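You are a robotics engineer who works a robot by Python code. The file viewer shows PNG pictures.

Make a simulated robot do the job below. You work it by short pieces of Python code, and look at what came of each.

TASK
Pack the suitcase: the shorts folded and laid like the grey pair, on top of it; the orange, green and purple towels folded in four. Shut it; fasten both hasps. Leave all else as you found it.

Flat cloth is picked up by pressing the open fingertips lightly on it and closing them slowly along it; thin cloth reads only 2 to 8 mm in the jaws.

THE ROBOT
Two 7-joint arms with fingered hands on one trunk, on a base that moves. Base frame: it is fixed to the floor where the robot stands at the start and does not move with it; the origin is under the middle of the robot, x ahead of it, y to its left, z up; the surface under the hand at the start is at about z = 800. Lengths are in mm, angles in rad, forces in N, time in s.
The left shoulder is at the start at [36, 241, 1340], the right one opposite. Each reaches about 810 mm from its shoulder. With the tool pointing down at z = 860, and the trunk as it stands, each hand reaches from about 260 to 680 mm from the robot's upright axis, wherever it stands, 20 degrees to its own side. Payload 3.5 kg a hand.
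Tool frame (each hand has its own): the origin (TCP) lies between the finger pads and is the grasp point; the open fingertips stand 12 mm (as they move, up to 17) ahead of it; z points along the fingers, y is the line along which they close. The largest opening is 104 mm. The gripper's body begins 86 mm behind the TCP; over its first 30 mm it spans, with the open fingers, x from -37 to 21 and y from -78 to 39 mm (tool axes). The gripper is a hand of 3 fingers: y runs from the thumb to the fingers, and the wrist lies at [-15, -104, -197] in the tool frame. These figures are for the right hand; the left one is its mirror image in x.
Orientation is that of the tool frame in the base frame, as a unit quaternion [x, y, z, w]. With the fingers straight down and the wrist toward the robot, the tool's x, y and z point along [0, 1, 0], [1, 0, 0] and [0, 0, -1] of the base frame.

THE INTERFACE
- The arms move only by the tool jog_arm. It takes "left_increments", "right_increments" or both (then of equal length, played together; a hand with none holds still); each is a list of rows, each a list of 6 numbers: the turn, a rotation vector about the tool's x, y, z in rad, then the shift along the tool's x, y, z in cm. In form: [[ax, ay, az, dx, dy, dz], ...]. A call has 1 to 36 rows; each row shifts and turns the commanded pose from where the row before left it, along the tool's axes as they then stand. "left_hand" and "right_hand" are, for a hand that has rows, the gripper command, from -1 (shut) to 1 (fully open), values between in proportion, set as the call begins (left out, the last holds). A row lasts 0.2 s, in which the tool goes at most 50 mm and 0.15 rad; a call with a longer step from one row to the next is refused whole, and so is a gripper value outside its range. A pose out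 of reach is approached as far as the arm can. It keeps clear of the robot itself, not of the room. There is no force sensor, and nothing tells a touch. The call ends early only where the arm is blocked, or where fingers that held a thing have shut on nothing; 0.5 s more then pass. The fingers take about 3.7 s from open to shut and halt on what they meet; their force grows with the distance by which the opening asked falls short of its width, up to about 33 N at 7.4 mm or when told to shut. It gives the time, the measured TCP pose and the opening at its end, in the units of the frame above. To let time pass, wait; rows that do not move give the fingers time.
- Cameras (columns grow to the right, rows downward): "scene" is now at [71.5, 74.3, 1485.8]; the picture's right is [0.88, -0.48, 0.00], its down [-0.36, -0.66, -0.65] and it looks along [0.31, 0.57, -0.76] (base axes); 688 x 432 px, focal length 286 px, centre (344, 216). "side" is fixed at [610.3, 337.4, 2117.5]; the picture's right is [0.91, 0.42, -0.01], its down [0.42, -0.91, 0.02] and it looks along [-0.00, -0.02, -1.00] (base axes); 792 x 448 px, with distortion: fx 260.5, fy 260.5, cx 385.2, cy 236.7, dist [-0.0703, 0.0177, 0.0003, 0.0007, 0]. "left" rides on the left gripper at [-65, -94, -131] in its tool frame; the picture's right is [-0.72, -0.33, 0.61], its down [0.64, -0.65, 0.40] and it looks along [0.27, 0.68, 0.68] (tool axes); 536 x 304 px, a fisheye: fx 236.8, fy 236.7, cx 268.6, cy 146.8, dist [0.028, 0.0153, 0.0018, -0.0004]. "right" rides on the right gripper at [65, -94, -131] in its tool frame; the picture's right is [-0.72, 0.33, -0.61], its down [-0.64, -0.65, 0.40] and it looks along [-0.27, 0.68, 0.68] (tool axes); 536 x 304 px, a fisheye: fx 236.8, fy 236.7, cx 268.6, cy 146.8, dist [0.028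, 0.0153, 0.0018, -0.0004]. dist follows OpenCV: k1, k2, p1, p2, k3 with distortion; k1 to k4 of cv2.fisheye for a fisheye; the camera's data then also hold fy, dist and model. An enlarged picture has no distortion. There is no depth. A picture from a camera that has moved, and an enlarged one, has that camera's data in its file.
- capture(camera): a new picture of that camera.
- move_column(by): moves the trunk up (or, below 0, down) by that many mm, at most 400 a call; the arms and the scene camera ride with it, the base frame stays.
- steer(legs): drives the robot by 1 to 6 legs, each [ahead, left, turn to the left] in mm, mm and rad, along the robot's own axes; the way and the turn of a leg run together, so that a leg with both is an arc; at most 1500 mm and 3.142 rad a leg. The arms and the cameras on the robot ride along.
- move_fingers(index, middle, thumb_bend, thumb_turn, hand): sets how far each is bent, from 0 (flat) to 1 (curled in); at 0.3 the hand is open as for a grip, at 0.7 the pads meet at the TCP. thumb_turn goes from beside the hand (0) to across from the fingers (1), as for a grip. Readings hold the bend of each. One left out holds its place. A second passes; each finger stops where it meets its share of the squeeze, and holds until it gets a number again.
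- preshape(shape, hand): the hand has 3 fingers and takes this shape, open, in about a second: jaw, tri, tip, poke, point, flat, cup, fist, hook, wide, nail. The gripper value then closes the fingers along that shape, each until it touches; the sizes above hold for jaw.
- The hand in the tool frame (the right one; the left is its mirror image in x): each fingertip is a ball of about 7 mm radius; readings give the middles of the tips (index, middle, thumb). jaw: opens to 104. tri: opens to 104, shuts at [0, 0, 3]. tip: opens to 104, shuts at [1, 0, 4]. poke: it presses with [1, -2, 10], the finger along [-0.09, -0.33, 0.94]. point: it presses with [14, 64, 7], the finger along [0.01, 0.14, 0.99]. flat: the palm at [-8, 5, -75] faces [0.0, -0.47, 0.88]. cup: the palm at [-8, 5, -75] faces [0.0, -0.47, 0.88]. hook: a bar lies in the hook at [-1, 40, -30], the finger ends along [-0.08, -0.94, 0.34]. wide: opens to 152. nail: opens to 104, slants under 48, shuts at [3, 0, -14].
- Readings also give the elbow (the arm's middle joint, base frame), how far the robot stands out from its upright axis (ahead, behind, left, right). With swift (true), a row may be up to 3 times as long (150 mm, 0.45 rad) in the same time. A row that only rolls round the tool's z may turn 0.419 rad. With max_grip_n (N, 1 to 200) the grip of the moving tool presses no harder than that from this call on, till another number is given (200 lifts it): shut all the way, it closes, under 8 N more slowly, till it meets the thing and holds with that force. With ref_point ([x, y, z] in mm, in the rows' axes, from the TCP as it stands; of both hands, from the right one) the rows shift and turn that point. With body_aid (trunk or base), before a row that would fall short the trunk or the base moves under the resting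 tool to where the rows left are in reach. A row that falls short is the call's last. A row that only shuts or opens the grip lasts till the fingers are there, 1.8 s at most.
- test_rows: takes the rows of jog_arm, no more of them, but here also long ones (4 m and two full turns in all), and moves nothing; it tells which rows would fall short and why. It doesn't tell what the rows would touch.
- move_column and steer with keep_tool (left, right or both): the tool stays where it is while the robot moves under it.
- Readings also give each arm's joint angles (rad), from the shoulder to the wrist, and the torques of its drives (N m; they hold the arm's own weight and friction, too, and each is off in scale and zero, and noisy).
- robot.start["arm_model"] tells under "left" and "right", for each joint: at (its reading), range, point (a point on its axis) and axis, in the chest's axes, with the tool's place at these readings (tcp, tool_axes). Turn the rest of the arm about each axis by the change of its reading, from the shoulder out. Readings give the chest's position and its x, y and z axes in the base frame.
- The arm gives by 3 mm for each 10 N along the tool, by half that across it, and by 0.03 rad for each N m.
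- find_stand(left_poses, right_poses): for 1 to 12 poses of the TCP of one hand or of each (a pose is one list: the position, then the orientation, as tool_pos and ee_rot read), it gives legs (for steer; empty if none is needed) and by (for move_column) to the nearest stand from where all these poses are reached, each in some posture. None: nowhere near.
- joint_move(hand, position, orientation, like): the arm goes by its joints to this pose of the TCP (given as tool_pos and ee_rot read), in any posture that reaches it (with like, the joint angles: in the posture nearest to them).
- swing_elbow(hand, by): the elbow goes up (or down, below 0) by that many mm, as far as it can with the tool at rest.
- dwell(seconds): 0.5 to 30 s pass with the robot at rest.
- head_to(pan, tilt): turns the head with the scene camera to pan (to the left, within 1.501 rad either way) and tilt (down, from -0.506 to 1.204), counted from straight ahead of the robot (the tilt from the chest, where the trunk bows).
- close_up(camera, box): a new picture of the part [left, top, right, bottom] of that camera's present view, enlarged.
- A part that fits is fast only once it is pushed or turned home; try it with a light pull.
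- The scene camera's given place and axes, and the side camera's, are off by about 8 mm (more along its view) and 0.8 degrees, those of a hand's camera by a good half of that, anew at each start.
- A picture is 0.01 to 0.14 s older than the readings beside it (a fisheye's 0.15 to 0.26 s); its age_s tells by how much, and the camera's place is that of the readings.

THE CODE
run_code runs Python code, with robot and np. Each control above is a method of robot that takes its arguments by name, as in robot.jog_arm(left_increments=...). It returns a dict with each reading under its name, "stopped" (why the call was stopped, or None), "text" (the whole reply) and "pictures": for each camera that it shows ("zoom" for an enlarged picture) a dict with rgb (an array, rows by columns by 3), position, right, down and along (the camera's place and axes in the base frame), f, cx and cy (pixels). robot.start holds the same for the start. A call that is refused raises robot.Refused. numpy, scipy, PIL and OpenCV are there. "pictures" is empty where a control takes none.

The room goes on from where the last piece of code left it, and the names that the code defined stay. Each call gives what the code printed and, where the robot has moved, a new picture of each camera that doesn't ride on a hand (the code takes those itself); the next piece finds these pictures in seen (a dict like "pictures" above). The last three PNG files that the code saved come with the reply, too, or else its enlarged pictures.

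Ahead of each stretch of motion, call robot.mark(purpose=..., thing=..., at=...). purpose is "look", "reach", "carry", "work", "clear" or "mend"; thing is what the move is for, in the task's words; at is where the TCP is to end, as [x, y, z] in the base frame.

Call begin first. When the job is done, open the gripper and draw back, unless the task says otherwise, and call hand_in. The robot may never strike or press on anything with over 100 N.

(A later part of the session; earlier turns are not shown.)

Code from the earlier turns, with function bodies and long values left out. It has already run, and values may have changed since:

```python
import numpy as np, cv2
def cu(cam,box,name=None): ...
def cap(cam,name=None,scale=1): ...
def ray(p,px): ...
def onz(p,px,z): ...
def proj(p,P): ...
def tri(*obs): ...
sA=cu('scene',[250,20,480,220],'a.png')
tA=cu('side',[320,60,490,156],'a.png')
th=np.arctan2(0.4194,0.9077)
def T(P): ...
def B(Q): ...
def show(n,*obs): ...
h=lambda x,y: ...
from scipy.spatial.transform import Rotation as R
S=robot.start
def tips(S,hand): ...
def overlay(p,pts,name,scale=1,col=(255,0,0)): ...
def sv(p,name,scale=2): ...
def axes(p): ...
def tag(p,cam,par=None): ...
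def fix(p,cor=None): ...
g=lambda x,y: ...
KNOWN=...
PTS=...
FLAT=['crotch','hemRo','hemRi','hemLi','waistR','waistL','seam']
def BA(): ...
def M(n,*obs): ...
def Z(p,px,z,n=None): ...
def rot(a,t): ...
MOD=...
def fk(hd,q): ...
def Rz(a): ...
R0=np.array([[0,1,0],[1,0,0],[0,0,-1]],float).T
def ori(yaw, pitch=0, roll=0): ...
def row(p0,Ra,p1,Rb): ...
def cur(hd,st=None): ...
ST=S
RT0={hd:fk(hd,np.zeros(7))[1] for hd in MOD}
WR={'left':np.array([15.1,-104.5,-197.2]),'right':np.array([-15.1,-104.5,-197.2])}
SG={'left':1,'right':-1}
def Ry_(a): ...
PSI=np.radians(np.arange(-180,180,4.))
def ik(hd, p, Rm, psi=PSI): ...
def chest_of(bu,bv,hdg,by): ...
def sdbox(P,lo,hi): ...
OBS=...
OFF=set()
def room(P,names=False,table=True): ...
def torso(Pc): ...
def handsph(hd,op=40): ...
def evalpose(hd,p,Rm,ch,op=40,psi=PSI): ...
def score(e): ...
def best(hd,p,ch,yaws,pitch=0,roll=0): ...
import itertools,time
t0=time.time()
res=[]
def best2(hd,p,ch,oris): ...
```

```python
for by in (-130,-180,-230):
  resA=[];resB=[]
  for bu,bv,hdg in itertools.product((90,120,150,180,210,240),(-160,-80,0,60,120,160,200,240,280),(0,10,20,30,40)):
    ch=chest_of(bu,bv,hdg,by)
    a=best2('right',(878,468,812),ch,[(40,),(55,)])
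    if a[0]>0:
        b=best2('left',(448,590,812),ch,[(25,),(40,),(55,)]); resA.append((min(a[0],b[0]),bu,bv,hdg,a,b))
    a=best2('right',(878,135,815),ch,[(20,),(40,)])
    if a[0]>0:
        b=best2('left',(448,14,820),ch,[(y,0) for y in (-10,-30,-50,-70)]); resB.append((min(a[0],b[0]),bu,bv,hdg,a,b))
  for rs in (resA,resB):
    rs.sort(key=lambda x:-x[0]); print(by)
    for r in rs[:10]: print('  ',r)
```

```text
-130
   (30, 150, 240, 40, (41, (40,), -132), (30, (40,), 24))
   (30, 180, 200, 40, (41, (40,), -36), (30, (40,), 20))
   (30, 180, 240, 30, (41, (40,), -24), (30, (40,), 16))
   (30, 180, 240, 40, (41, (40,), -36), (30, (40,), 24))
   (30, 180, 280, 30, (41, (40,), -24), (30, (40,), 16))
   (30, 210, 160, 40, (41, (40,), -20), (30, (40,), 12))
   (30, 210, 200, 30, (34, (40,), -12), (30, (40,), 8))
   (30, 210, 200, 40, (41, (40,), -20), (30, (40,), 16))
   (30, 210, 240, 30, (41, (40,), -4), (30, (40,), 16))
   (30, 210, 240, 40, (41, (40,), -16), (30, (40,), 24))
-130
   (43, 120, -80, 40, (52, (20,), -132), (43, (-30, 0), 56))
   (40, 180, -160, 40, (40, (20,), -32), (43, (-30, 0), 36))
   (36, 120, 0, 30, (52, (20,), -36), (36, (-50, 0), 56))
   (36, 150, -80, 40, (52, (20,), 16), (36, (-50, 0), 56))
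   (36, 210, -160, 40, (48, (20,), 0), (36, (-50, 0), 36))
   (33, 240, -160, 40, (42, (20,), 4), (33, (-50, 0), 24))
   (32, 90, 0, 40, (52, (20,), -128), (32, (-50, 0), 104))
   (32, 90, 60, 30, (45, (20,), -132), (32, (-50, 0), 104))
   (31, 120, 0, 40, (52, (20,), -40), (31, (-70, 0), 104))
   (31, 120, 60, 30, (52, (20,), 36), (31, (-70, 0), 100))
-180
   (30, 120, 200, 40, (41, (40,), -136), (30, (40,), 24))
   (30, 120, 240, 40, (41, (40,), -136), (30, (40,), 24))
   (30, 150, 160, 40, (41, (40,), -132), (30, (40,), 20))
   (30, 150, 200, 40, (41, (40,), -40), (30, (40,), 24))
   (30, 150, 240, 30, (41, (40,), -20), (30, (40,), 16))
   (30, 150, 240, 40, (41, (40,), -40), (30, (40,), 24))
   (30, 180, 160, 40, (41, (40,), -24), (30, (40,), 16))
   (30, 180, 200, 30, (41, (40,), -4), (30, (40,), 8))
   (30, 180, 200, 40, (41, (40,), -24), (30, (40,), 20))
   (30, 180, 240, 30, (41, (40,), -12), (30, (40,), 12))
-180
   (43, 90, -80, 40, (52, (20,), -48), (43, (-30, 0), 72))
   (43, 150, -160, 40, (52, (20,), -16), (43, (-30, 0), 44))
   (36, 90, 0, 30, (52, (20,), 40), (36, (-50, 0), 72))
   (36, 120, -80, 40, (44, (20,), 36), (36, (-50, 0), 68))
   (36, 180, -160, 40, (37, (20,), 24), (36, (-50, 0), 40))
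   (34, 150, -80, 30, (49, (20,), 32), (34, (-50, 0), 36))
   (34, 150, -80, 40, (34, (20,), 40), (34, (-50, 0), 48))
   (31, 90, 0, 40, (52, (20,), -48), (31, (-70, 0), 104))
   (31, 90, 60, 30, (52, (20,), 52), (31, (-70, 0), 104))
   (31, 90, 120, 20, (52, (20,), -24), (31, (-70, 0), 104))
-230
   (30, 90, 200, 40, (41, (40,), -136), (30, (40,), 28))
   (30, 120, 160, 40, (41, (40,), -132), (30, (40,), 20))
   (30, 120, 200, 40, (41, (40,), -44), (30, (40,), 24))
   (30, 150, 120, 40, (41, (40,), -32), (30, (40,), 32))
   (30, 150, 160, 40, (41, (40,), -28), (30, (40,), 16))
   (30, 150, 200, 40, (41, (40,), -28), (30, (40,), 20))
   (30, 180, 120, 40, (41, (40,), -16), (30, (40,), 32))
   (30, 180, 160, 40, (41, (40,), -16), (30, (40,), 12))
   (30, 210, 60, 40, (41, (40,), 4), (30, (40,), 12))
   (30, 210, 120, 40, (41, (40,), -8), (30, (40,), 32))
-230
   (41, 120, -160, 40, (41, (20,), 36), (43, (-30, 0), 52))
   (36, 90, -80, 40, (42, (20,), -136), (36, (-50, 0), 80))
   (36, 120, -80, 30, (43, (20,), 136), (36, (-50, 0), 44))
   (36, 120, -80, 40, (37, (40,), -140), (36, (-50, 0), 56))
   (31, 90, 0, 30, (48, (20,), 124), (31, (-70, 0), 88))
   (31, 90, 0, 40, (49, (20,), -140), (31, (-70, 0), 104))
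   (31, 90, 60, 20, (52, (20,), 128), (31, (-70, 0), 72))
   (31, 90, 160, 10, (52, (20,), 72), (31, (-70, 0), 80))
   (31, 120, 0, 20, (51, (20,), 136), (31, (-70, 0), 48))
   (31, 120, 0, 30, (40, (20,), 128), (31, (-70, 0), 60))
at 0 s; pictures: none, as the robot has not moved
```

```python
from scipy.spatial.transform import Slerp
from scipy.interpolate import PchipInterpolator
RTB=Rz(th)
def curT(hd):
    p,Rm=cur(hd); return T(p),RTB.T@Rm
def eul(Rm):
    a=R.from_matrix(Rm@R0.T).as_euler('ZYX',degrees=True); return np.array([a[0],-a[1],a[2]])
def chestT(): return T(ST['chest position']),RTB.T@np.array(ST['chest axes']).T
def baseT():
    b=ST['robot x, y, heading']; q=T([b[0],b[1],0]); return np.array([q[0],q[1],np.degrees(b[2]-th)])
def armT(hd):
    c,Rc=chestT(); p,Rm,P,A=fk(hd,ST[hd+'_joint angles']); return P@Rc.T+c
def psi_now(hd):
    p,Rm,P,A=fk(hd,ST[hd+'_joint angles']); o=ik(hd,p,Rm)
    return np.degrees(PSI[np.argmin(np.linalg.norm(o[1]-P[3],axis=1))]) if o else None
LOG=[]
def upd(r,quiet=False):
    global ST
    ST={**ST,**{k:v for k,v in r.items() if k!='pictures'}}; LOG.append(ST)
    if r.get('stopped'): print('STOPPED:',r['stopped'],'|',r['text'][:400])
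    if not quiet: status()
    return r
def status():
    c,Rc=chestT()
    print('t',ST['time_s'],'base',baseT(),'chest',c,'pitch %.3f'%np.arcsin(-Rc[2,0]))
    for hd in ('left','right'):
        p,Rm=curT(hd); P=armT(hd)
        print(' ',hd,p,eul(Rm),'op',ST[hd+'_opening'],'elb',P[3],'psi',psi_now(hd),'q',np.round(ST[hd+'_joint angles'],2).tolist())
def sample(start,wps,n,ease=True,ts=None):
    P=np.array([start[0]]+[w[0] for w in wps],float); Rs=R.from_matrix([start[1]]+[w[1] if np.shape(w[1])==(3,3) else ori(*w[1]) for w in wps])
    if ts is None:
        d=np.linalg.norm(np.diff(P,axis=0),axis=1)+150*(Rs[:-1].inv()*Rs[1:]).magnitude()+1e-3
        ts=np.concatenate([[0],np.cumsum(d)])/d.sum()
    s=np.linspace(0,1,n+1)
    if ease: s=0.45*s+0.55*(3*s*s-2*s**3)
    s=np.clip(s,0,1)
    pp=PchipInterpolator(ts,P)(s); rr=Slerp(ts,Rs)(np.clip(s,0,ts[-1])).as_matrix()
    return list(zip(pp,rr))
def torows(path): return [[float(x) for x in row(*path[i],*path[i+1])] for i in range(len(path)-1)]
def plan(left=None,right=None,step=35,n=None,ts=None,starts=None,ease=True):
    W={k:v for k,v in (('left',left),('right',right)) if v}
    st={k:(starts or {}).get(k) or curT(k) for k in W}
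    for m in ([n] if n else range(1,80)):
        paths={k:sample(st[k],W[k],m,ease,ts) for k in W}
        rows=np.array([torows(p) for p in paths.values()])
        if np.linalg.norm(rows[...,3:],axis=-1).max()*10<=step and np.linalg.norm(rows[...,:3],axis=-1).max()<=min(0.145,step*0.0042): break
    return paths
def check(paths,ch=None,op=40,every=2):
    ch=ch or chestT()
    for hd,pa in paths.items():
        print(hd,len(pa)-1,'rows')
        for i in sorted(set(list(range(0,len(pa),every))+[len(pa)-1])):
            p,Rm=pa[i]; e=evalpose(hd,p,Rm,ch,op)
            if e is None: print('  ',i,p,'UNREACHABLE'); continue
            ok=(e['jm']>0.05)&(e['selfc']>0)&(e['room']>15); okj=(e['jm']>0.05)&(e['selfc']>0)
            def rg(ok):
                d=np.degrees(PSI)[ok].round().astype(int); 
                if not len(d): return 'none'
                cuts=np.where(np.diff(d)>5)[0]; return ' '.join('%d..%d'%(a[0],a[-1]) for a in np.split(d,cuts+1))
            print('  ',i,p.round(),eul(Rm).round(),'hand',round(e['hand']),'q4 %.2f'%e['Q'][0,3],'psi ok',rg(ok),'| joints',rg(okj))
def rowargs(paths): return {k+'_increments':torows(p) for k,p in paths.items()}
def test(paths): return robot.test_rows(**rowargs(paths))['text'].split('\n')[0]
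def play(paths,lh=None,rh=None,quiet=False,**kw):
    a=rowargs(paths)
    if lh is not None: a['left_hand']=lh
    if rh is not None: a['right_hand']=rh
    r=robot.jog_arm(**a,**kw); upd(r,quiet)
    for k,p in paths.items():
        if not quiet: print('  err',k,curT(k)[0]-p[-1][0])
    return r
gv=lambda mm: float(np.clip(mm/52-1,-1,1))
def mark(purpose,thing,at): robot.mark(purpose=purpose,thing=thing,at=[float(round(x,1)) for x in B(at)])
# row convention
p,Rm=cur('left'); r=robot.test_rows(left_increments=[[0,0,0.5,0,10,0]]); print(r['text'], p+Rm@[0,100,0]+Rm@Rz(.5)@np.array(S['left_fingertips'][0]))
A_=chest_of(175,185,36,-170); B_=chest_of(135,-85,36,-170)
print('A'); check(plan(left=[((448,586,812),(60,)),((446,545,900),(58,)),((446,480,1005),(50,10))],right=[((878,468,812),(55,)),((876,450,860),(55,4)),((876,415,905),(55,10))],starts={'left':((420,500,960),ori(50)),'right':((700,380,1000),ori(45))}),A_)
print('B'); check(plan(left=[((440,100,930),(30,5)),((448,14,822),(15,0))],right=[((865,138,865),(48,15)),((878,135,818),(48,15))],starts={'left':((406,210,1005),ori(50,10)),'right':((836,145,905),ori(55,10))}),B_)
```

```text
every row is in reach
left fingertips at the last pose, as now bent (base frame): [[452.0, 363.0, 1211.0], [461.0, 377.0, 1210.0], [352.0, 424.0, 1212.0]] [ 451.3  362.  1210.8]
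A
left 21 rows
   0 [420. 500. 960.] [50. -0.  0.] hand 14 q4 2.52 psi ok none | joints none
   2 [426. 523. 918.] [51. -0.  0.] hand 8 q4 2.47 psi ok none | joints 100..164
   4 [434. 549. 872.] [53. -0.  0.] hand 6 q4 2.37 psi ok 12..12 | joints 12..12 80..152
   6 [441. 571. 835.] [55. -0.  0.] hand 17 q4 2.26 psi ok 8..36 | joints 8..144
   8 [447. 583. 816.] [58. -0.  0.] hand 7 q4 2.19 psi ok 8..36 | joints 8..140
   10 [448. 584. 816.] [60. -0.  0.] hand 6 q4 2.18 psi ok 8..36 | joints 8..144
   12 [446. 560. 869.] [59. -0.  0.] hand 1 q4 2.29 psi ok 12..12 | joints 12..12 84..152
   14 [446. 536. 917.] [57.  1. -0.] hand -10 q4 2.38 psi ok 168..168 | joints 100..168
   16 [446. 516. 952.] [54.  5. -0.] hand -9 q4 2.43 psi ok -180..-172 168..176 | joints -180..-172 112..176
   18 [446. 498. 979.] [52.  7. -0.] hand -2 q4 2.47 psi ok -180..-168 168..176 | joints -180..-168 120..176
   20 [446. 485. 999.] [51.  9. -0.] hand 11 q4 2.48 psi ok none | joints none
   21 [ 446.  480. 1005.] [50. 10. -0.] hand 17 q4 2.48 psi ok none | joints none
right 21 rows
   0 [ 700.  380. 1000.] [45. -0.  0.] hand 114 q4 2.05 psi ok 40..140 | joints 40..140
   2 [727. 398. 959.] [46. -0.  0.] hand 97 q4 1.91 psi ok -8..140 | joints -8..140
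   4 [761. 419. 912.] [47. -0.  0.] hand 83 q4 1.70 psi ok -12..140 | joints -12..140
   6 [798. 439. 869.] [48. -0.  0.] hand 62 q4 1.44 psi ok -24..140 | joints -24..140
   8 [832. 454. 838.] [50. -0.  0.] hand 45 q4 1.16 psi ok -32..140 | joints -32..140
   10 [858. 463. 820.] [52. -0.  0.] hand 27 q4 0.89 psi ok -140..-132 -44..140 | joints -140..-132 -44..140
   12 [874. 467. 813.] [54. -0.  0.] hand 9 q4 0.69 psi ok -140..-96 -84..140 | joints -140..-96 -84..140
   14 [878. 468. 813.] [55.  0.  0.] hand 4 q4 0.65 psi ok -140..140 | joints -140..140
   16 [876. 453. 854.] [55.  3.  0.] hand 1 q4 0.96 psi ok -140..-128 -52..140 | joints -140..-128 -52..140
   18 [876. 437. 881.] [55.  7.  0.] hand -11 q4 1.15 psi ok -140..-136 -44..136 | joints -140..-136 -44..136
   20 [876. 421. 899.] [55.  9.  0.] hand -11 q4 1.28 psi ok -140..-136 -44..132 | joints -140..-136 -44..132
   21 [876. 415. 905.] [55. 10.  0.] hand -10 q4 1.32 psi ok -140..-140 -44..132 | joints -140..-140 -44..132
B
left 10 rows
   0 [ 406.  210. 1005.] [50. 10. -0.] hand 219 q4 2.48 psi ok none | joints none
   2 [419. 177. 988.] [44.  9.  0.] hand 195 q4 2.44 psi ok none | joints none
   4 [434. 128. 954.] [35.  6.  0.] hand 145 q4 2.36 psi ok none | joints none
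   6 [443.  79. 909.] [27.  4.  0.] hand 92 q4 2.27 psi ok none | joints none
   8 [447.  38. 859.] [20.  2.  0.] hand 48 q4 2.14 psi ok none | joints none
   10 [448.  14. 822.] [15. -0.  0.] hand 18 q4 2.05 psi ok none | joints none
right 10 rows
   0 [836. 145. 905.] [55. 10.  0.] hand 27 q4 1.32 psi ok -140..-140 -44..-32 -12..132 | joints -140..-140 -44..132
   2 [844. 143. 898.] [53. 11. -0.] hand 21 q4 1.30 psi ok -140..-136 -48..-32 -12..132 | joints -140..-136 -48..132
   4 [856. 140. 883.] [51. 13. -0.] hand 13 q4 1.28 psi ok none | joints -140..-136 -48..132
   6 [866. 138. 862.] [48. 15.  0.] hand 13 q4 1.23 psi ok none | joints -140..-132 -52..132
   8 [874. 136. 837.] [48. 15.  0.] hand 26 q4 1.14 psi ok none | joints -140..-124 -60..132
   10 [878. 135. 818.] [48. 15.  0.] hand 37 q4 1.06 psi ok none | joints -144..-112 -68..136
at 0 s; pictures: scene, side
```

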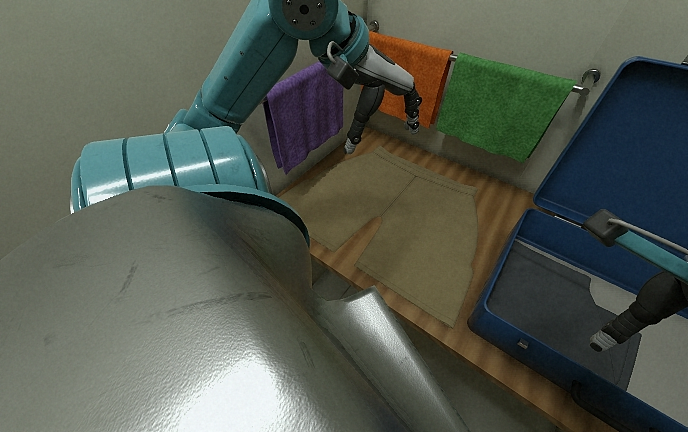

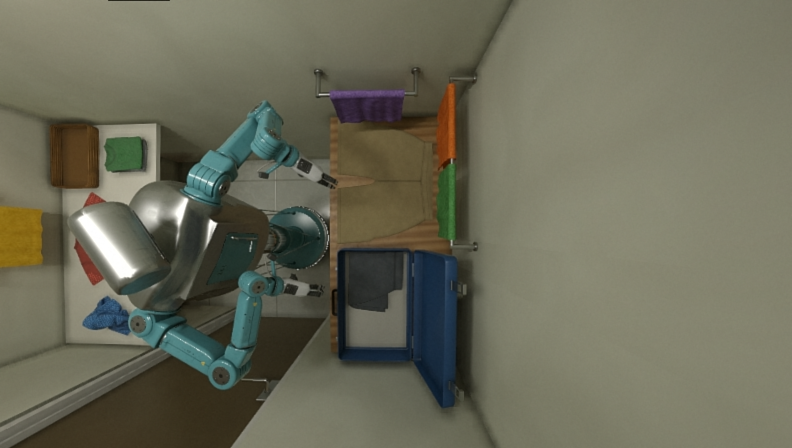

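```python
from scipy.optimize import differential_evolution
PS2=np.radians(np.arange(-40,132,6.))
def sc_vec(hd,p,o,ch):
    e=evalpose(hd,np.array(p,float),ori(*o),ch,psi=PS2)
    if e is None: return np.full(len(PS2),-300.)
    return np.minimum(np.minimum(np.minimum(e['jm']*200,e['selfc']+5),e['room']),e['hand']+60)
def chain(vs,w=3):
    # best continuous elbow track; returns worst margin and the track
    cur_=vs[0].copy(); back=[]
    for v in vs[1:]:
        idx=np.array([max(0,i-w)+np.argmax(cur_[max(0,i-w):i+w+1]) for i in range(len(v))]); back.append(idx); cur_=np.minimum(cur_[idx],v)
    i=int(np.argmax(cur_)); tr=[i]
    for idx in back[::-1]: tr.append(idx[tr[-1]])
    return cur_[i],np.degrees(PS2[tr[::-1]]).round()
def f(x,v=False):
    bu,bv,hd,by,D,ya,ya1,pa1,ya2,yb,pb=x
    A=chest_of(bu,bv,hd,by); Bc=chest_of(bu,bv-D,hd,by)
    L=[sc_vec('left',(448,586,812),(ya,),A),sc_vec('left',(446,475,955),(ya1,pa1),A),sc_vec('left',(448,14,822),(ya2,0),Bc)]
    Rr=[sc_vec('right',(872,460,812),(yb,),A),sc_vec('right',(866,425,875),(yb,pb),A),sc_vec('right',(866,425-D,875),(yb,pb),Bc),sc_vec('right',(872,142,818),(yb,pb),Bc)]
    a,ta=chain(L,4);b,tb=chain(Rr,4)
    if v: print(np.array(x),a,ta,b,tb,[x.max().round() for x in L+Rr])
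    return -min(a,b)+0.1*abs(ya-ya2)-0.05*ya
t0=time.time()
s=differential_evolution(f,[(100,300),(-100,260),(25,80),(-300,-30),(230,360),(40,90),(20,80),(0,25),(-20,70),(45,95),(0,15)],maxiter=35,popsize=6,seed=1,polish=False)
f(s.x,True); print(time.time()-t0)
```

```text
[ 174.    29.3   62.8 -154.8  283.8   42.9   29.6   15.2   35.6   45.
    1.4] 53.82323706742761 [50. 74. 98.] 38.70436397884147 [-40. -40. -40. -40.] [np.float64(60.0), np.float64(87.0), np.float64(54.0), np.float64(40.0), np.float64(50.0), np.float64(43.0), np.float64(39.0)]
13.154440641403198
at 0 s; pictures: none, as the robot has not moved
```

```python
for (bu,bv,hd,by,D) in ((175,60,56,-160,280),):
    A_=chest_of(bu,bv,hd,by); B_=chest_of(bu,bv-D,hd,by)
    print('A'); check(plan(left=[((446,560,850),(60,)),((448,586,812),(60,)),((446,550,865),(55,3)),((446,470,960),(45,10))],right=[((850,445,850),(60,)),((872,460,812),(60,)),((869,445,845),(60,3)),((866,420,875),(60,8))],starts={'left':((420,470,940),ori(50)),'right':((700,340,960),ori(55))}),A_,every=3)
    print('B'); check(plan(left=[((447,80,900),(38,5)),((448,14,822),(35,0))],right=[((869,141,850),(58,8)),((872,142,818),(55,8))],starts={'left':((446,470-D,960),ori(45,10)),'right':((866,420-D,875),ori(60,8))}),B_)
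```

```text
A
left 17 rows
   0 [420. 470. 940.] [50. -0.  0.] hand 31 q4 2.08 psi ok 56..172 | joints 56..172
   3 [433. 502. 914.] [53. -0.  0.] hand 3 q4 1.95 psi ok 20..164 | joints 20..164
   6 [445. 550. 862.] [59. -0.  0.] hand 3 q4 1.73 psi ok 16..156 | joints 16..156
   9 [447. 576. 827.] [58.  1. -0.] hand 15 q4 1.61 psi ok 12..152 | joints 12..152
   12 [446. 527. 895.] [52.  5. -0.] hand -7 q4 1.89 psi ok 20..160 | joints 20..160
   15 [446. 488. 941.] [47.  9. -0.] hand 9 q4 2.06 psi ok 24..172 | joints 24..172
   17 [446. 470. 960.] [45. 10.  0.] hand 27 q4 2.12 psi ok 28..176 | joints 28..176
right 17 rows
   0 [700. 340. 960.] [55. -0.  0.] hand 151 q4 2.11 psi ok -32..-28 8..112 | joints -32..-28 8..112
   3 [736. 365. 947.] [56. -0.  0.] hand 123 q4 1.92 psi ok -40..116 | joints -40..116
   6 [785. 400. 916.] [58. -0.  0.] hand 74 q4 1.61 psi ok -144..-140 -48..120 | joints -144..-140 -48..120
   9 [835. 434. 868.] [59. -0.  0.] hand 29 q4 1.19 psi ok -148..128 | joints -148..128
   12 [872. 460. 813.] [60.  0.  0.] hand 4 q4 0.63 psi ok -148..136 | joints -148..136
   15 [868. 434. 860.] [60.  5. -0.] hand 7 q4 1.10 psi ok -148..128 | joints -148..128
   17 [866. 420. 875.] [60.  8.  0.] hand 1 q4 1.24 psi ok -152..124 | joints -152..124
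B
left 8 rows
   0 [446. 190. 960.] [45. 10.  0.] hand 166 q4 2.12 psi ok 28..176 | joints 28..176
   2 [446. 147. 943.] [42.  8.  0.] hand 139 q4 2.15 psi ok -180..-172 32..176 | joints -180..-172 32..176
   4 [447.  90. 908.] [39.  6.  0.] hand 92 q4 2.14 psi ok 36..172 | joints 36..172
   6 [448.  41. 861.] [36.  2.  0.] hand 40 q4 2.07 psi ok 36..156 | joints 36..156
   8 [448.  14. 822.] [35. -0.  0.] hand 13 q4 1.99 psi ok 40..152 | joints 40..152
right 8 rows
   0 [866. 140. 875.] [60.  8.  0.] hand 1 q4 1.24 psi ok none | joints -152..124
   2 [867. 140. 863.] [59.  8.  0.] hand 7 q4 1.22 psi ok none | joints -148..124
   4 [869. 141. 846.] [58.  8.  0.] hand 14 q4 1.18 psi ok none | joints -148..128
   6 [871. 142. 829.] [56.  8.  0.] hand 20 q4 1.14 psi ok none | joints -148..128
   8 [872. 142. 818.] [55.  8. -0.] hand 21 q4 1.11 psi ok none | joints -148..128
at 0 s; pictures: none, as the robot has not moved
```

```python
def leg_to(u,v,hdg):
    b=baseT(); t=np.radians(hdg-b[2]); d=(Rz(-np.radians(b[2]))@[u-b[0],v-b[1],0])[:2]
    if abs(t)>1e-4:
        V=np.array([[np.sin(t),-(1-np.cos(t))],[1-np.cos(t),np.sin(t)]])/t; d=np.linalg.solve(V,d)
    return [float(d[0]),float(d[1]),float(t)]
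lg=leg_to(175,60,56); print(lg)
mark('reach','the shorts',(373,418,1000))
upd(robot.steer(legs=[lg]))
if not ST['stopped']:
    upd(robot.move_column(by=-160))
    upd(robot.head_to(pan=-0.35,tilt=0.70),True)
```

```text
[204.07793480349045, 12.108352939206497, 1.4052112535091215]
t 4.2 base [176.5  61.   55.7] chest [ 185.8   74.4 1341. ] pitch 0.045
  left [  20.6  534.9 1213.4] [55.7  0.  -0.1] op 103.7 elb [-228.6  378.7 1209.3] psi 32.0 q [-0.12, 1.06, 0.84, 2.47, 1.32, -1.82, 0.49]
  right [ 376.6  418.4 1162.3] [55.8 -0.   0. ] op 103.7 elb [ 579.3  196.1 1355.1] psi 104.0 q [1.66, 0.15, -1.55, 1.95, 0.99, -1.72, 1.74]
t 6.7 base [176.5  61.   55.7] chest [ 206.7  104.7 1181.5] pitch 0.148
  left [  26.8  544.5 1040.3] [55.7 -2.9 -0. ] op 103.7 elb [-206.   396.9 1032.1] psi 20.0 q [-0.04, 0.99, 0.91, 2.51, 1.35, -1.9, 0.47]
  right [ 376.5  418.3 1002.8] [55.8  0.1  0. ] op 103.7 elb [ 584.1  232.3 1125.1] psi 92.0 q [1.52, 0.09, -1.34, 2.06, 0.82, -2.01, 1.68]
at 9 s; pictures: scene, side
```

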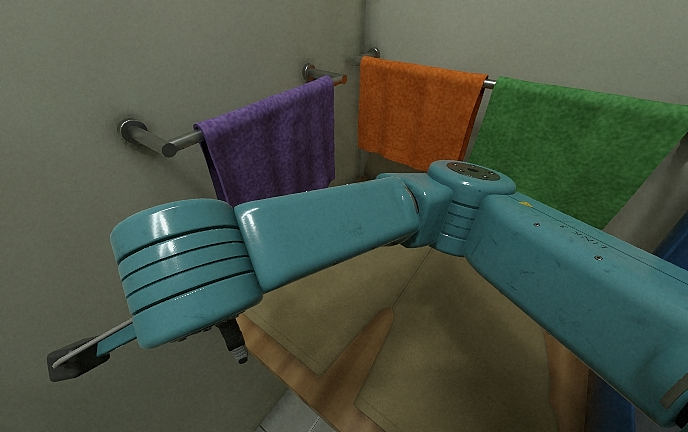

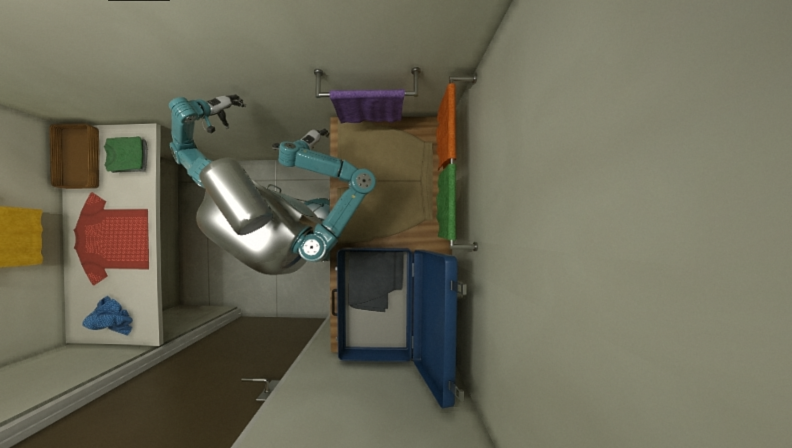

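```python
def chest_of(bu,bv,hdg,by):
    pit=max(0,0.045-by*0.00064); Rc=Rz(np.radians(hdg))@Ry_(pit)
    return np.array([bu,bv,1341+by])+Rz(np.radians(hdg))@np.array([360*np.sin(pit),0,0]),Rc
P1=plan(left=[((215,540,945),(57,)),((436,560,850),(60,))],right=[((640,400,950),(50,)),((850,445,850),(45,))])
check(P1,every=2); print(test(P1))
```

```text
left 18 rows
   0 [  27.  544. 1040.] [56. -3. -0.] hand 44 q4 2.51 psi ok none | joints none
   2 [  54.  543. 1025.] [56. -3. -0.] hand 46 q4 2.56 psi ok none | joints none
   4 [  94.  541. 1004.] [56. -2. -0.] hand 48 q4 2.59 psi ok none | joints none
   6 [144. 540. 979.] [57. -1.  0.] hand 50 q4 2.58 psi ok none | joints none
   8 [199. 540. 952.] [57. -0.  0.] hand 50 q4 2.51 psi ok none | joints none
   10 [257. 541. 926.] [58. -0.  0.] hand 49 q4 2.37 psi ok 28..128 | joints 28..128
   12 [314. 545. 901.] [58. -0.  0.] hand 45 q4 2.19 psi ok 0..140 | joints 0..140
   14 [365. 550. 879.] [59. -0.  0.] hand 40 q4 1.99 psi ok 8..144 | joints 8..144
   16 [407. 556. 862.] [60. -0.  0.] hand 34 q4 1.80 psi ok 12..148 | joints 12..148
   18 [436. 560. 850.] [60. -0.  0.] hand 14 q4 1.65 psi ok 12..152 | joints 12..152
right 18 rows
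   0 [ 377.  418. 1002.] [56. -0.  0.] hand 98 q4 2.06 psi ok -180..-168 100..176 | joints -180..-168 100..176
   2 [412. 412. 999.] [55. -0.  0.] hand 86 q4 2.11 psi ok -180..-164 96..176 | joints -180..-164 96..176
   4 [463. 406. 992.] [54. -0.  0.] hand 86 q4 2.15 psi ok -180..-180 88..176 | joints -180..-180 88..176
   6 [525. 402. 980.] [53. -0.  0.] hand 90 q4 2.14 psi ok 68..160 | joints 68..160
   8 [591. 400. 964.] [51. -0.  0.] hand 92 q4 2.07 psi ok 44..144 | joints 44..144
   10 [658. 400. 944.] [50. -0.  0.] hand 93 q4 1.94 psi ok -12..132 | joints -12..132
   12 [721. 408. 920.] [48. -0.  0.] hand 86 q4 1.73 psi ok -28..128 | joints -28..128
   14 [776. 421. 893.] [47. -0.  0.] hand 81 q4 1.48 psi ok -40..128 | joints -40..128
   16 [820. 434. 868.] [46. -0.  0.] hand 40 q4 1.20 psi ok -144..-124 -60..132 | joints -144..-124 -60..132
   18 [850. 445. 850.] [45. -0.  0.] hand 25 q4 0.94 psi ok -144..132 | joints -144..132
left hand would fall short: row 1, 2, 3, 4, 5, 6, 7, 8 (row 1: joint 4 at its end (1 is at the shoulder); short by 8.0 mm and 0.0 rad; the last pose is in reach with the trunk moved by -100.0 mm; with body_aid the robot looks for a place from which the rows are in reach)
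at 9 s; pictures: scene, side
```

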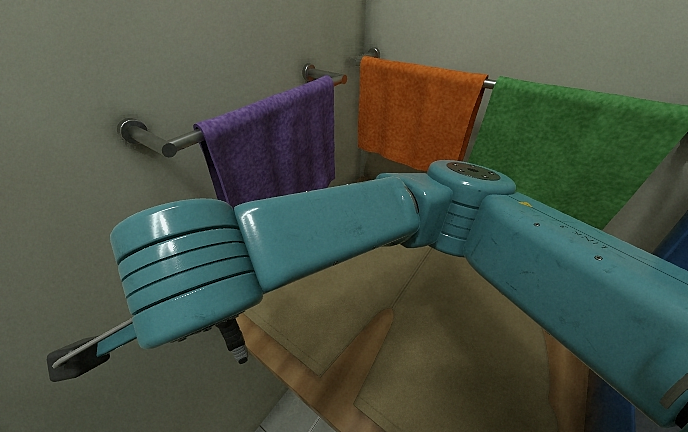

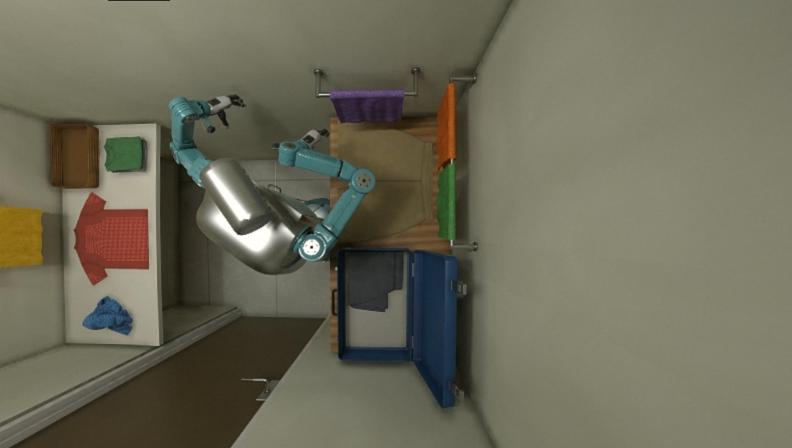

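```python
P1=plan(left=[((75,556,965),(56,-1)),((220,560,885),(58,)),((436,562,850),(60,))],right=[((640,400,950),(50,)),((850,445,850),(45,))])
t=test(P1); print(t)
if t.startswith('every'):
    mark('reach','the shorts',(436,562,850))
    play(P1,lh=gv(52),rh=gv(52))
    for hd in MOD: print(ST[hd+'_fingertips'],ST[hd+'_bend'],ST[hd+'_joint torques'])
    def hcu(cam,box=None):
        par=cap(cam); tag(par,cam)
        if box is None: return par
        return tag(cu(cam,box),cam,par)
    la=hcu('left',[130,60,400,304]); ra=hcu('right',[130,60,400,304])
    sv(la,'a.png'); sv(ra,'b.png')
```

```text
left hand would fall short: row 2, 3, 4, 5, 7 (row 2: joint 4 at its end (1 is at the shoulder); short by 19.0 mm and 0.017 rad; the last pose is in reach with the trunk moved by -100.0 mm; with body_aid the robot looks for a place from which the rows are in reach)
at 9 s; pictures: scene, side
```

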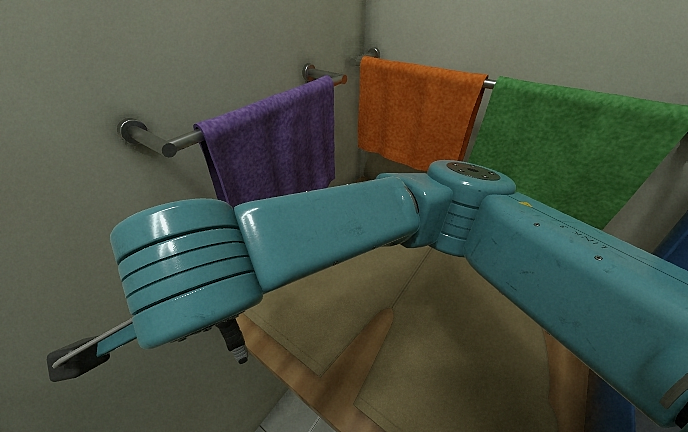

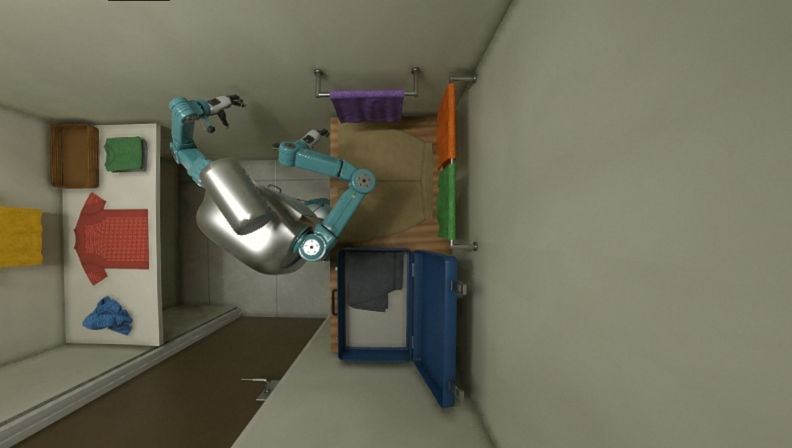

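```python
def hcu(cam,box=None):
    par=cap(cam); tag(par,cam)
    if box is None: return par
    return tag(cu(cam,box),cam,par)
P1=plan(left=[((100,556,1000),(54,-13)),((240,560,915),(56,-10)),((436,562,850),(60,))],right=[((640,400,950),(50,)),((850,445,850),(45,))])
check({'left':P1['left']},every=2)
t=test(P1); print(t)
if t.startswith('every'):
    mark('reach','the shorts',(436,562,850))
    play(P1,lh=gv(52),rh=gv(52))
    for hd in MOD: print(ST[hd+'_fingertips'],ST[hd+'_bend'],ST[hd+'_joint torques'])
    la=hcu('left',[130,60,400,304]); ra=hcu('right',[130,60,400,304])
    sv(la,'a.png'); sv(ra,'b.png')
```

```text
left 19 rows
   0 [  27.  544. 1040.] [56. -3. -0.] hand 44 q4 2.51 psi ok none | joints none
   2 [  48.  549. 1029.] [55. -6.  0.] hand 39 q4 2.49 psi ok none | joints none
   4 [  80.  554. 1011.] [ 54. -10.   0.] hand 30 q4 2.43 psi ok -176..-156 36..64 | joints -176..-156 36..64
   6 [123. 557. 986.] [ 54. -12.   0.] hand 26 q4 2.39 psi ok -156..-156 40..80 | joints -156..-156 40..80
   8 [176. 559. 951.] [ 55. -11.   0.] hand 25 q4 2.34 psi ok 40..104 | joints 40..104
   10 [234. 560. 918.] [ 56. -10.   0.] hand 25 q4 2.23 psi ok 36..120 | joints 36..120
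   12 [290. 561. 894.] [57. -7.  0.] hand 26 q4 2.11 psi ok -4..132 | joints -4..132
   14 [343. 561. 874.] [58. -5.  0.] hand 26 q4 1.97 psi ok 0..140 | joints 0..140
   16 [389. 562. 861.] [59. -2.  0.] hand 27 q4 1.82 psi ok 8..148 | joints 8..148
   18 [424. 562. 852.] [60. -1.  0.] hand 24 q4 1.70 psi ok 12..152 | joints 12..152
   19 [436. 562. 850.] [60. -0.  0.] hand 14 q4 1.65 psi ok 12..152 | joints 12..152
every row is in reach
t 13.3 base [176.5  61.1  55.7] chest [ 206.7  104.9 1180.9] pitch 0.149
  left [435.9 562.  850.5] [60.  -0.4 -0.2] op 51.0 elb [100.1 469.5 978.1] psi 56.0 q [0.93, 0.25, -0.94, 1.65, 0.24, -1.56, 0.99]
  right [849.6 444.3 850.8] [45.2  0.1 -0.1] op 51.8 elb [ 686.5  105.6 1110.1] psi 84.0 q [1.45, 0.63, -1.52, 0.96, 1.04, -0.82, 0.72]
  err left [-0.1 -0.   0.5]
  err right [-0.4 -0.7  0.8]
[[-5.1, 32.7, 3.9], [11.3, 32.4, 3.5], [0.2, -33.7, 3.4]] [0.5, 0.5, 0.5, 1.0] [9.1, -1.4, 3.76, 5.28, -0.51, 0.41, 0.02]
[[5.5, 32.7, 3.8], [-10.9, 32.8, 4.4], [0.5, -34.4, 3.2]] [0.5, 0.5, 0.5, 1.0] [15.8, 3.07, 5.9, 1.04, -0.33, 0.64, 0.06]
a.png (536, 536, 3) 360.8
b.png (536, 536, 3) 360.8
at 13 s; pictures: scene, side, a.png, b.png
```

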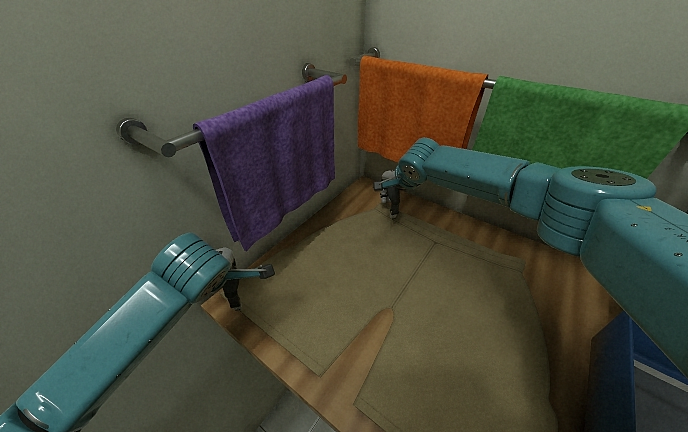

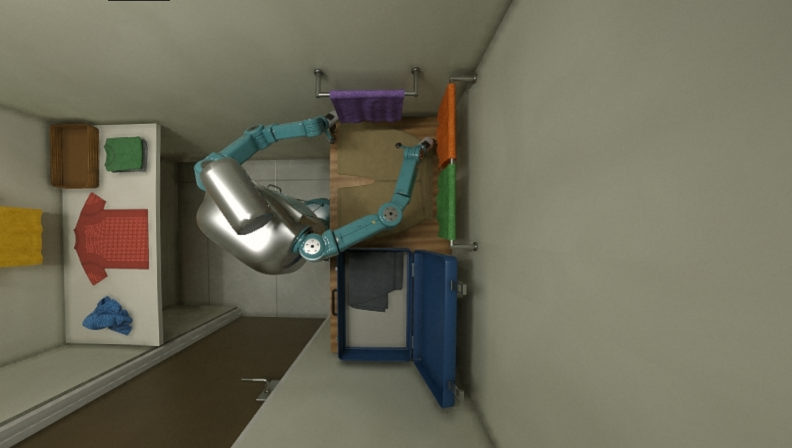

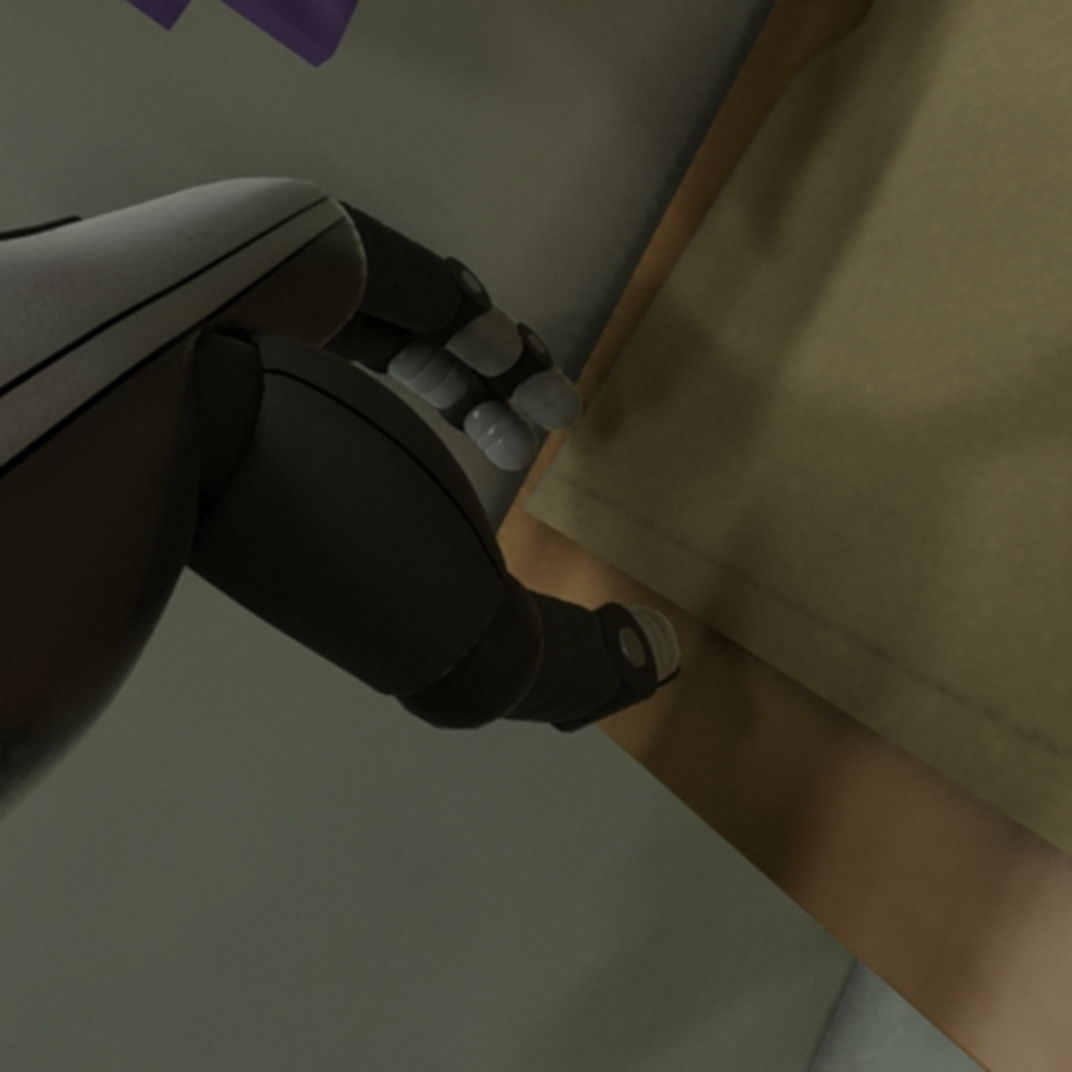

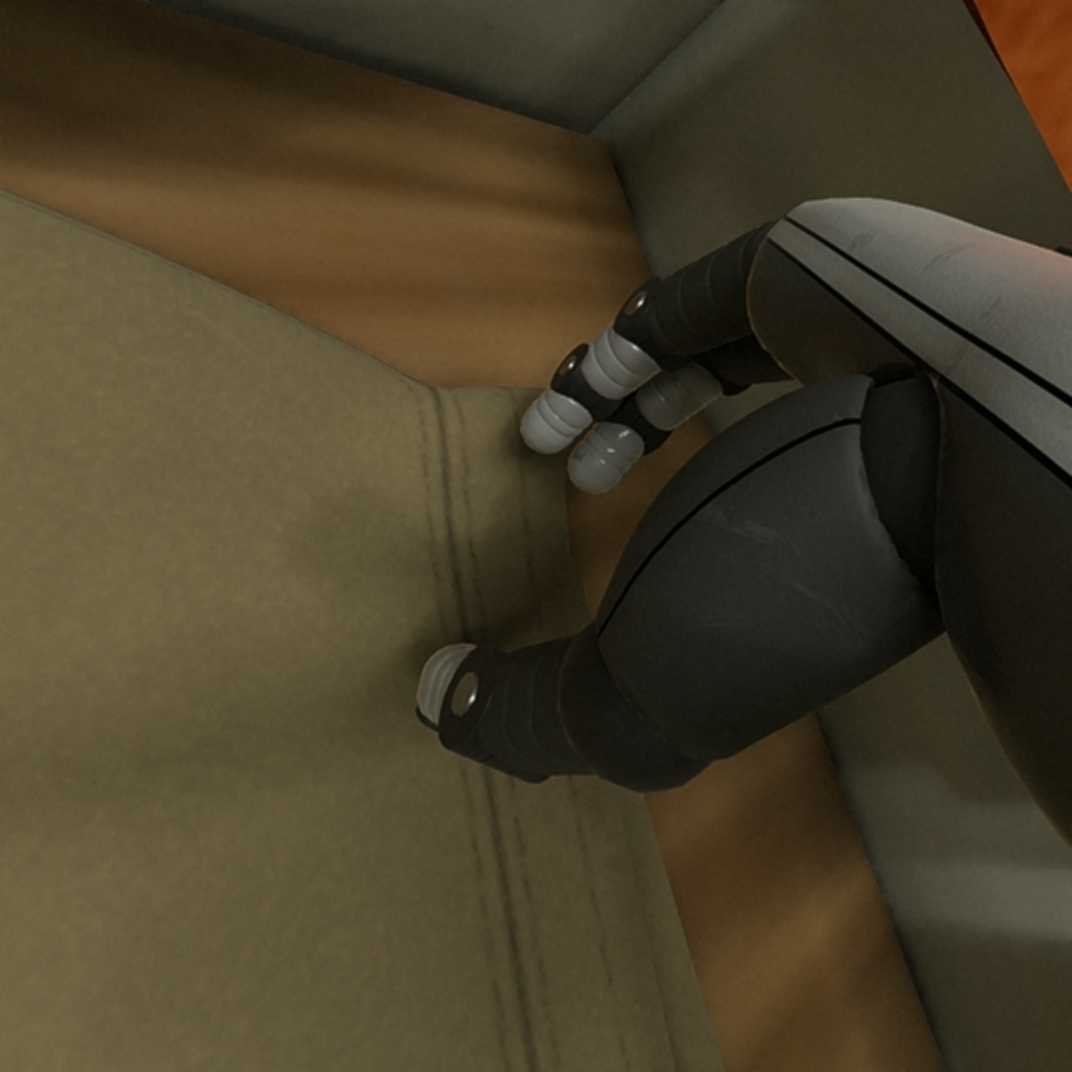

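```python
s1=tag(cu('scene',[190,230,430,420],'a.png'),'scene')
s2=tag(cu('scene',[320,160,560,300],'b.png'),'scene')
lb=hcu('left',[280,0,536,304]); sv(lb,'c.png')
Z(la,h(526,510),806,'hem corner'); Z(la,h(1071,852),806,'hem edge');Z(la,h(700,225),806,'side edge'); Z(ra,h(436,387),807,'wb seam L'); Z(ra,h(540,388),807,'wb side'); Z(ra,h(568,520),807,'waist edge');Z(ra,h(606,137),801,'table corner')
M('wb seam',(ra,h(436,387)),(tA,(479,381)))
```

```text
c.png (536, 536, 3) 125.0
hem corner [425.4 621.2 806. ]
hem edge [425.7 466.  806. ]
side edge [536.3 610.5 806. ]
wb seam L [863.4 497.7 807. ]
wb side [905.  496.4 807. ]
waist edge [900.1 450.7 807. ]
table corner [1002.8  631.7  801. ]
wb seam [855.8 495.3 818. ] [2.0, 2.0]
at 13 s; pictures: a.png, b.png, c.png
```

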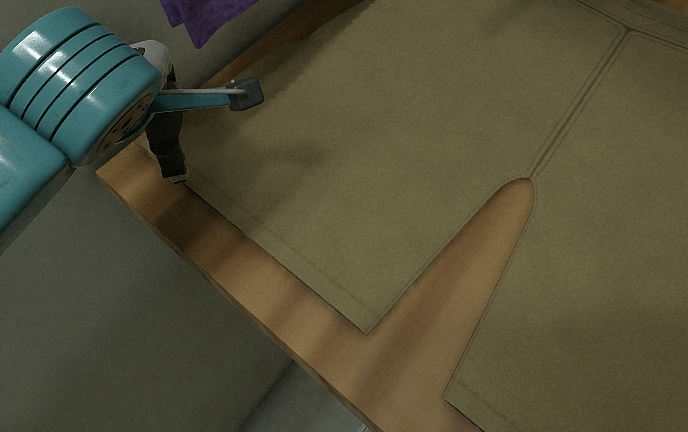

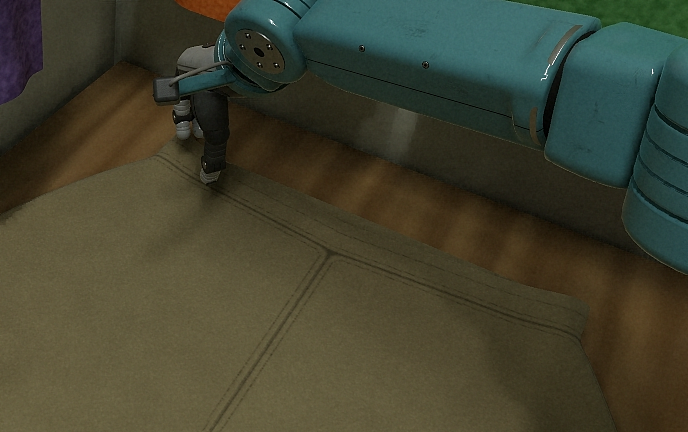

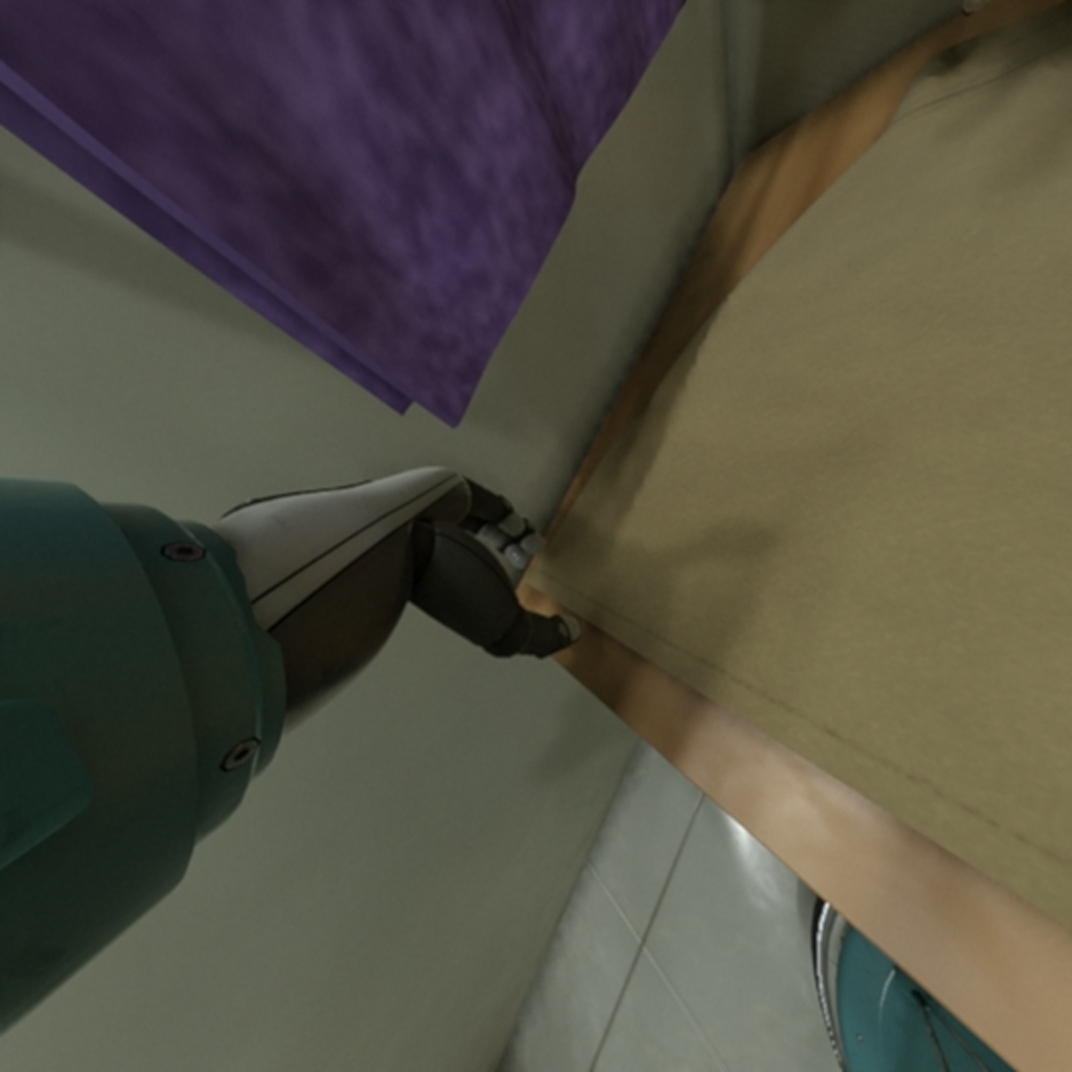

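```python
PTS['hemLi'].append((s1,(368,335))); PTS['hemRi'].append((s1,(443,401))); PTS['crotch'].append((s1,(529,179))); PTS['seam']+=[(s1,(629,30)),(s2,(329,254))]
PTS['waistR'].append((s2,(589,298))); PTS['hemLo']=[(la,h(526,510)),(s1,(140,144))]; PTS['wbL']=[(ra,h(436,387)),(tA,(479,381)),(s2,(155,155))]
PTS['tabFL']=[(tA,(63,272)),(s1,(97,171))]; PTS['tabBL']=[(ra,h(606,137)),(s2,(126,62))]
PTS['pbot']=[(tA,(111,300)),(sA,(174,333)),(lb,h(457,427)),(la,h(320,66)),(s1,(195,50))]
FLAT+=['hemLo','wbL']
tl=tips(ST,'left'); tr=tips(ST,'right')
KNOWN+=[(tl[0],la,h(552,402),1.5),(tl[1],la,h(509,441),1.5),(tr[0],ra,h(548,426),1.5),(tr[1],ra,h(598,465),1.5),(tr[0],s2,(183,131),2)]
BA()
```

```text
known scene [-0.3  0.  -0.3]
known scene [-0.1  0.1  0. ]
known scene [-0.9  0.8  0.4]
known scene [ 0.9 -0.1  0.8]
known side [-1.2 -0.2  0.3]
known side [-1.6 -0.8  0.4]
known side [-0.6 -1.3  0.5]
known side [-2.7  2.  -0.3]
known side [ 2.2 -1.6 -0.1]
known left [ 0.7 -0.4  0.6]
known left [ 0.4 -0.7  0.1]
known left [4.5 0.3 1.2]
known left [-1.5 -1.2 -0.2]
known left [-0.7 -1.1  1.3]
known right [-0.1  1.  -0.5]
known right [-0.4  1.1 -1.1]
known right [4.1 0.5 0.5]
known left [ 0.4 -1.6 -1.7]
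known left [ 0.2 -1.3 -1.4]
known right [0.9 0.8 1.2]
known right [-0.6  0.9  0.1]
known scene [ 1.1 -0.8 -0. ]
crotch [608.9 299.2 807.3] [1.2 1.2 1.5 1.3 1.1]
hemRo [424.8 -13.6 808.4] [0.3 1.  0.9 0.1 0.4]
hemRi [422.9 263.9 807.9] [3.7 1.1 0.1 0.6]
hemLi [423.9 334.2 808.6] [0.6 3.  0.6 0.6]
waistR [905.3 107.5 810. ] [5.3 1.5 2.2 1.8 3.3]
waistL [906.8 494.2 809.6] [5.5 3.6]
seam [837.2 300.9 807.1] [3.4 3.7 0.4 0.4 0.3 1.4]
gbotR [900.1  27.1 959.6] [0.  0.3 1.  0.7]
obotR [900.2 318.5 958. ] [0.3 1.2 0.7]
catchL [ 436.5 -125.   901. ] [1.3 0.1 0.6 0.8 0.7]
greyW [ 752.1 -243.6  811.1] [0.7 0.6 1.5 4. ]
greyH [ 679.6 -341.8  810. ] [1.7 0.8 2.7]
tabFR [ 384.8 -576.5  802.8] [1.4 0.7]
floorBR [ 771.5 -539.3  813.9] [0. 0.]
lidTR [ 870.2 -549.1 1258.3] [1.3 1.  1.7]
hemLo [425.4 617.2 808.6] [0.3 0.8]
wbL [862.4 498.3 808.8] [0.2 3.  0.2]
tabFL [385.1 627.2 804.5] [0.9 0.3]
tabBL [954.4 594.4 835. ] [0.1 0.3]
pbot [469.4 533.3 955.6] [1.  1.5 0.5 0.3 1.5]
zt 808.4443128715618
[[ -4.4  -0.2   6.2  -2.   -6.7  -2. ]
 [ -2.5  -0.9   6.5 -14.3 -17.6   0.3]
 [ -0.5   1.1   3.5  -0.5  -6.3  -4.3]
 [  0.2  -3.4   6.2  -3.9   5.4   5.8]]
at 13 s; pictures: none, as the robot has not moved
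```

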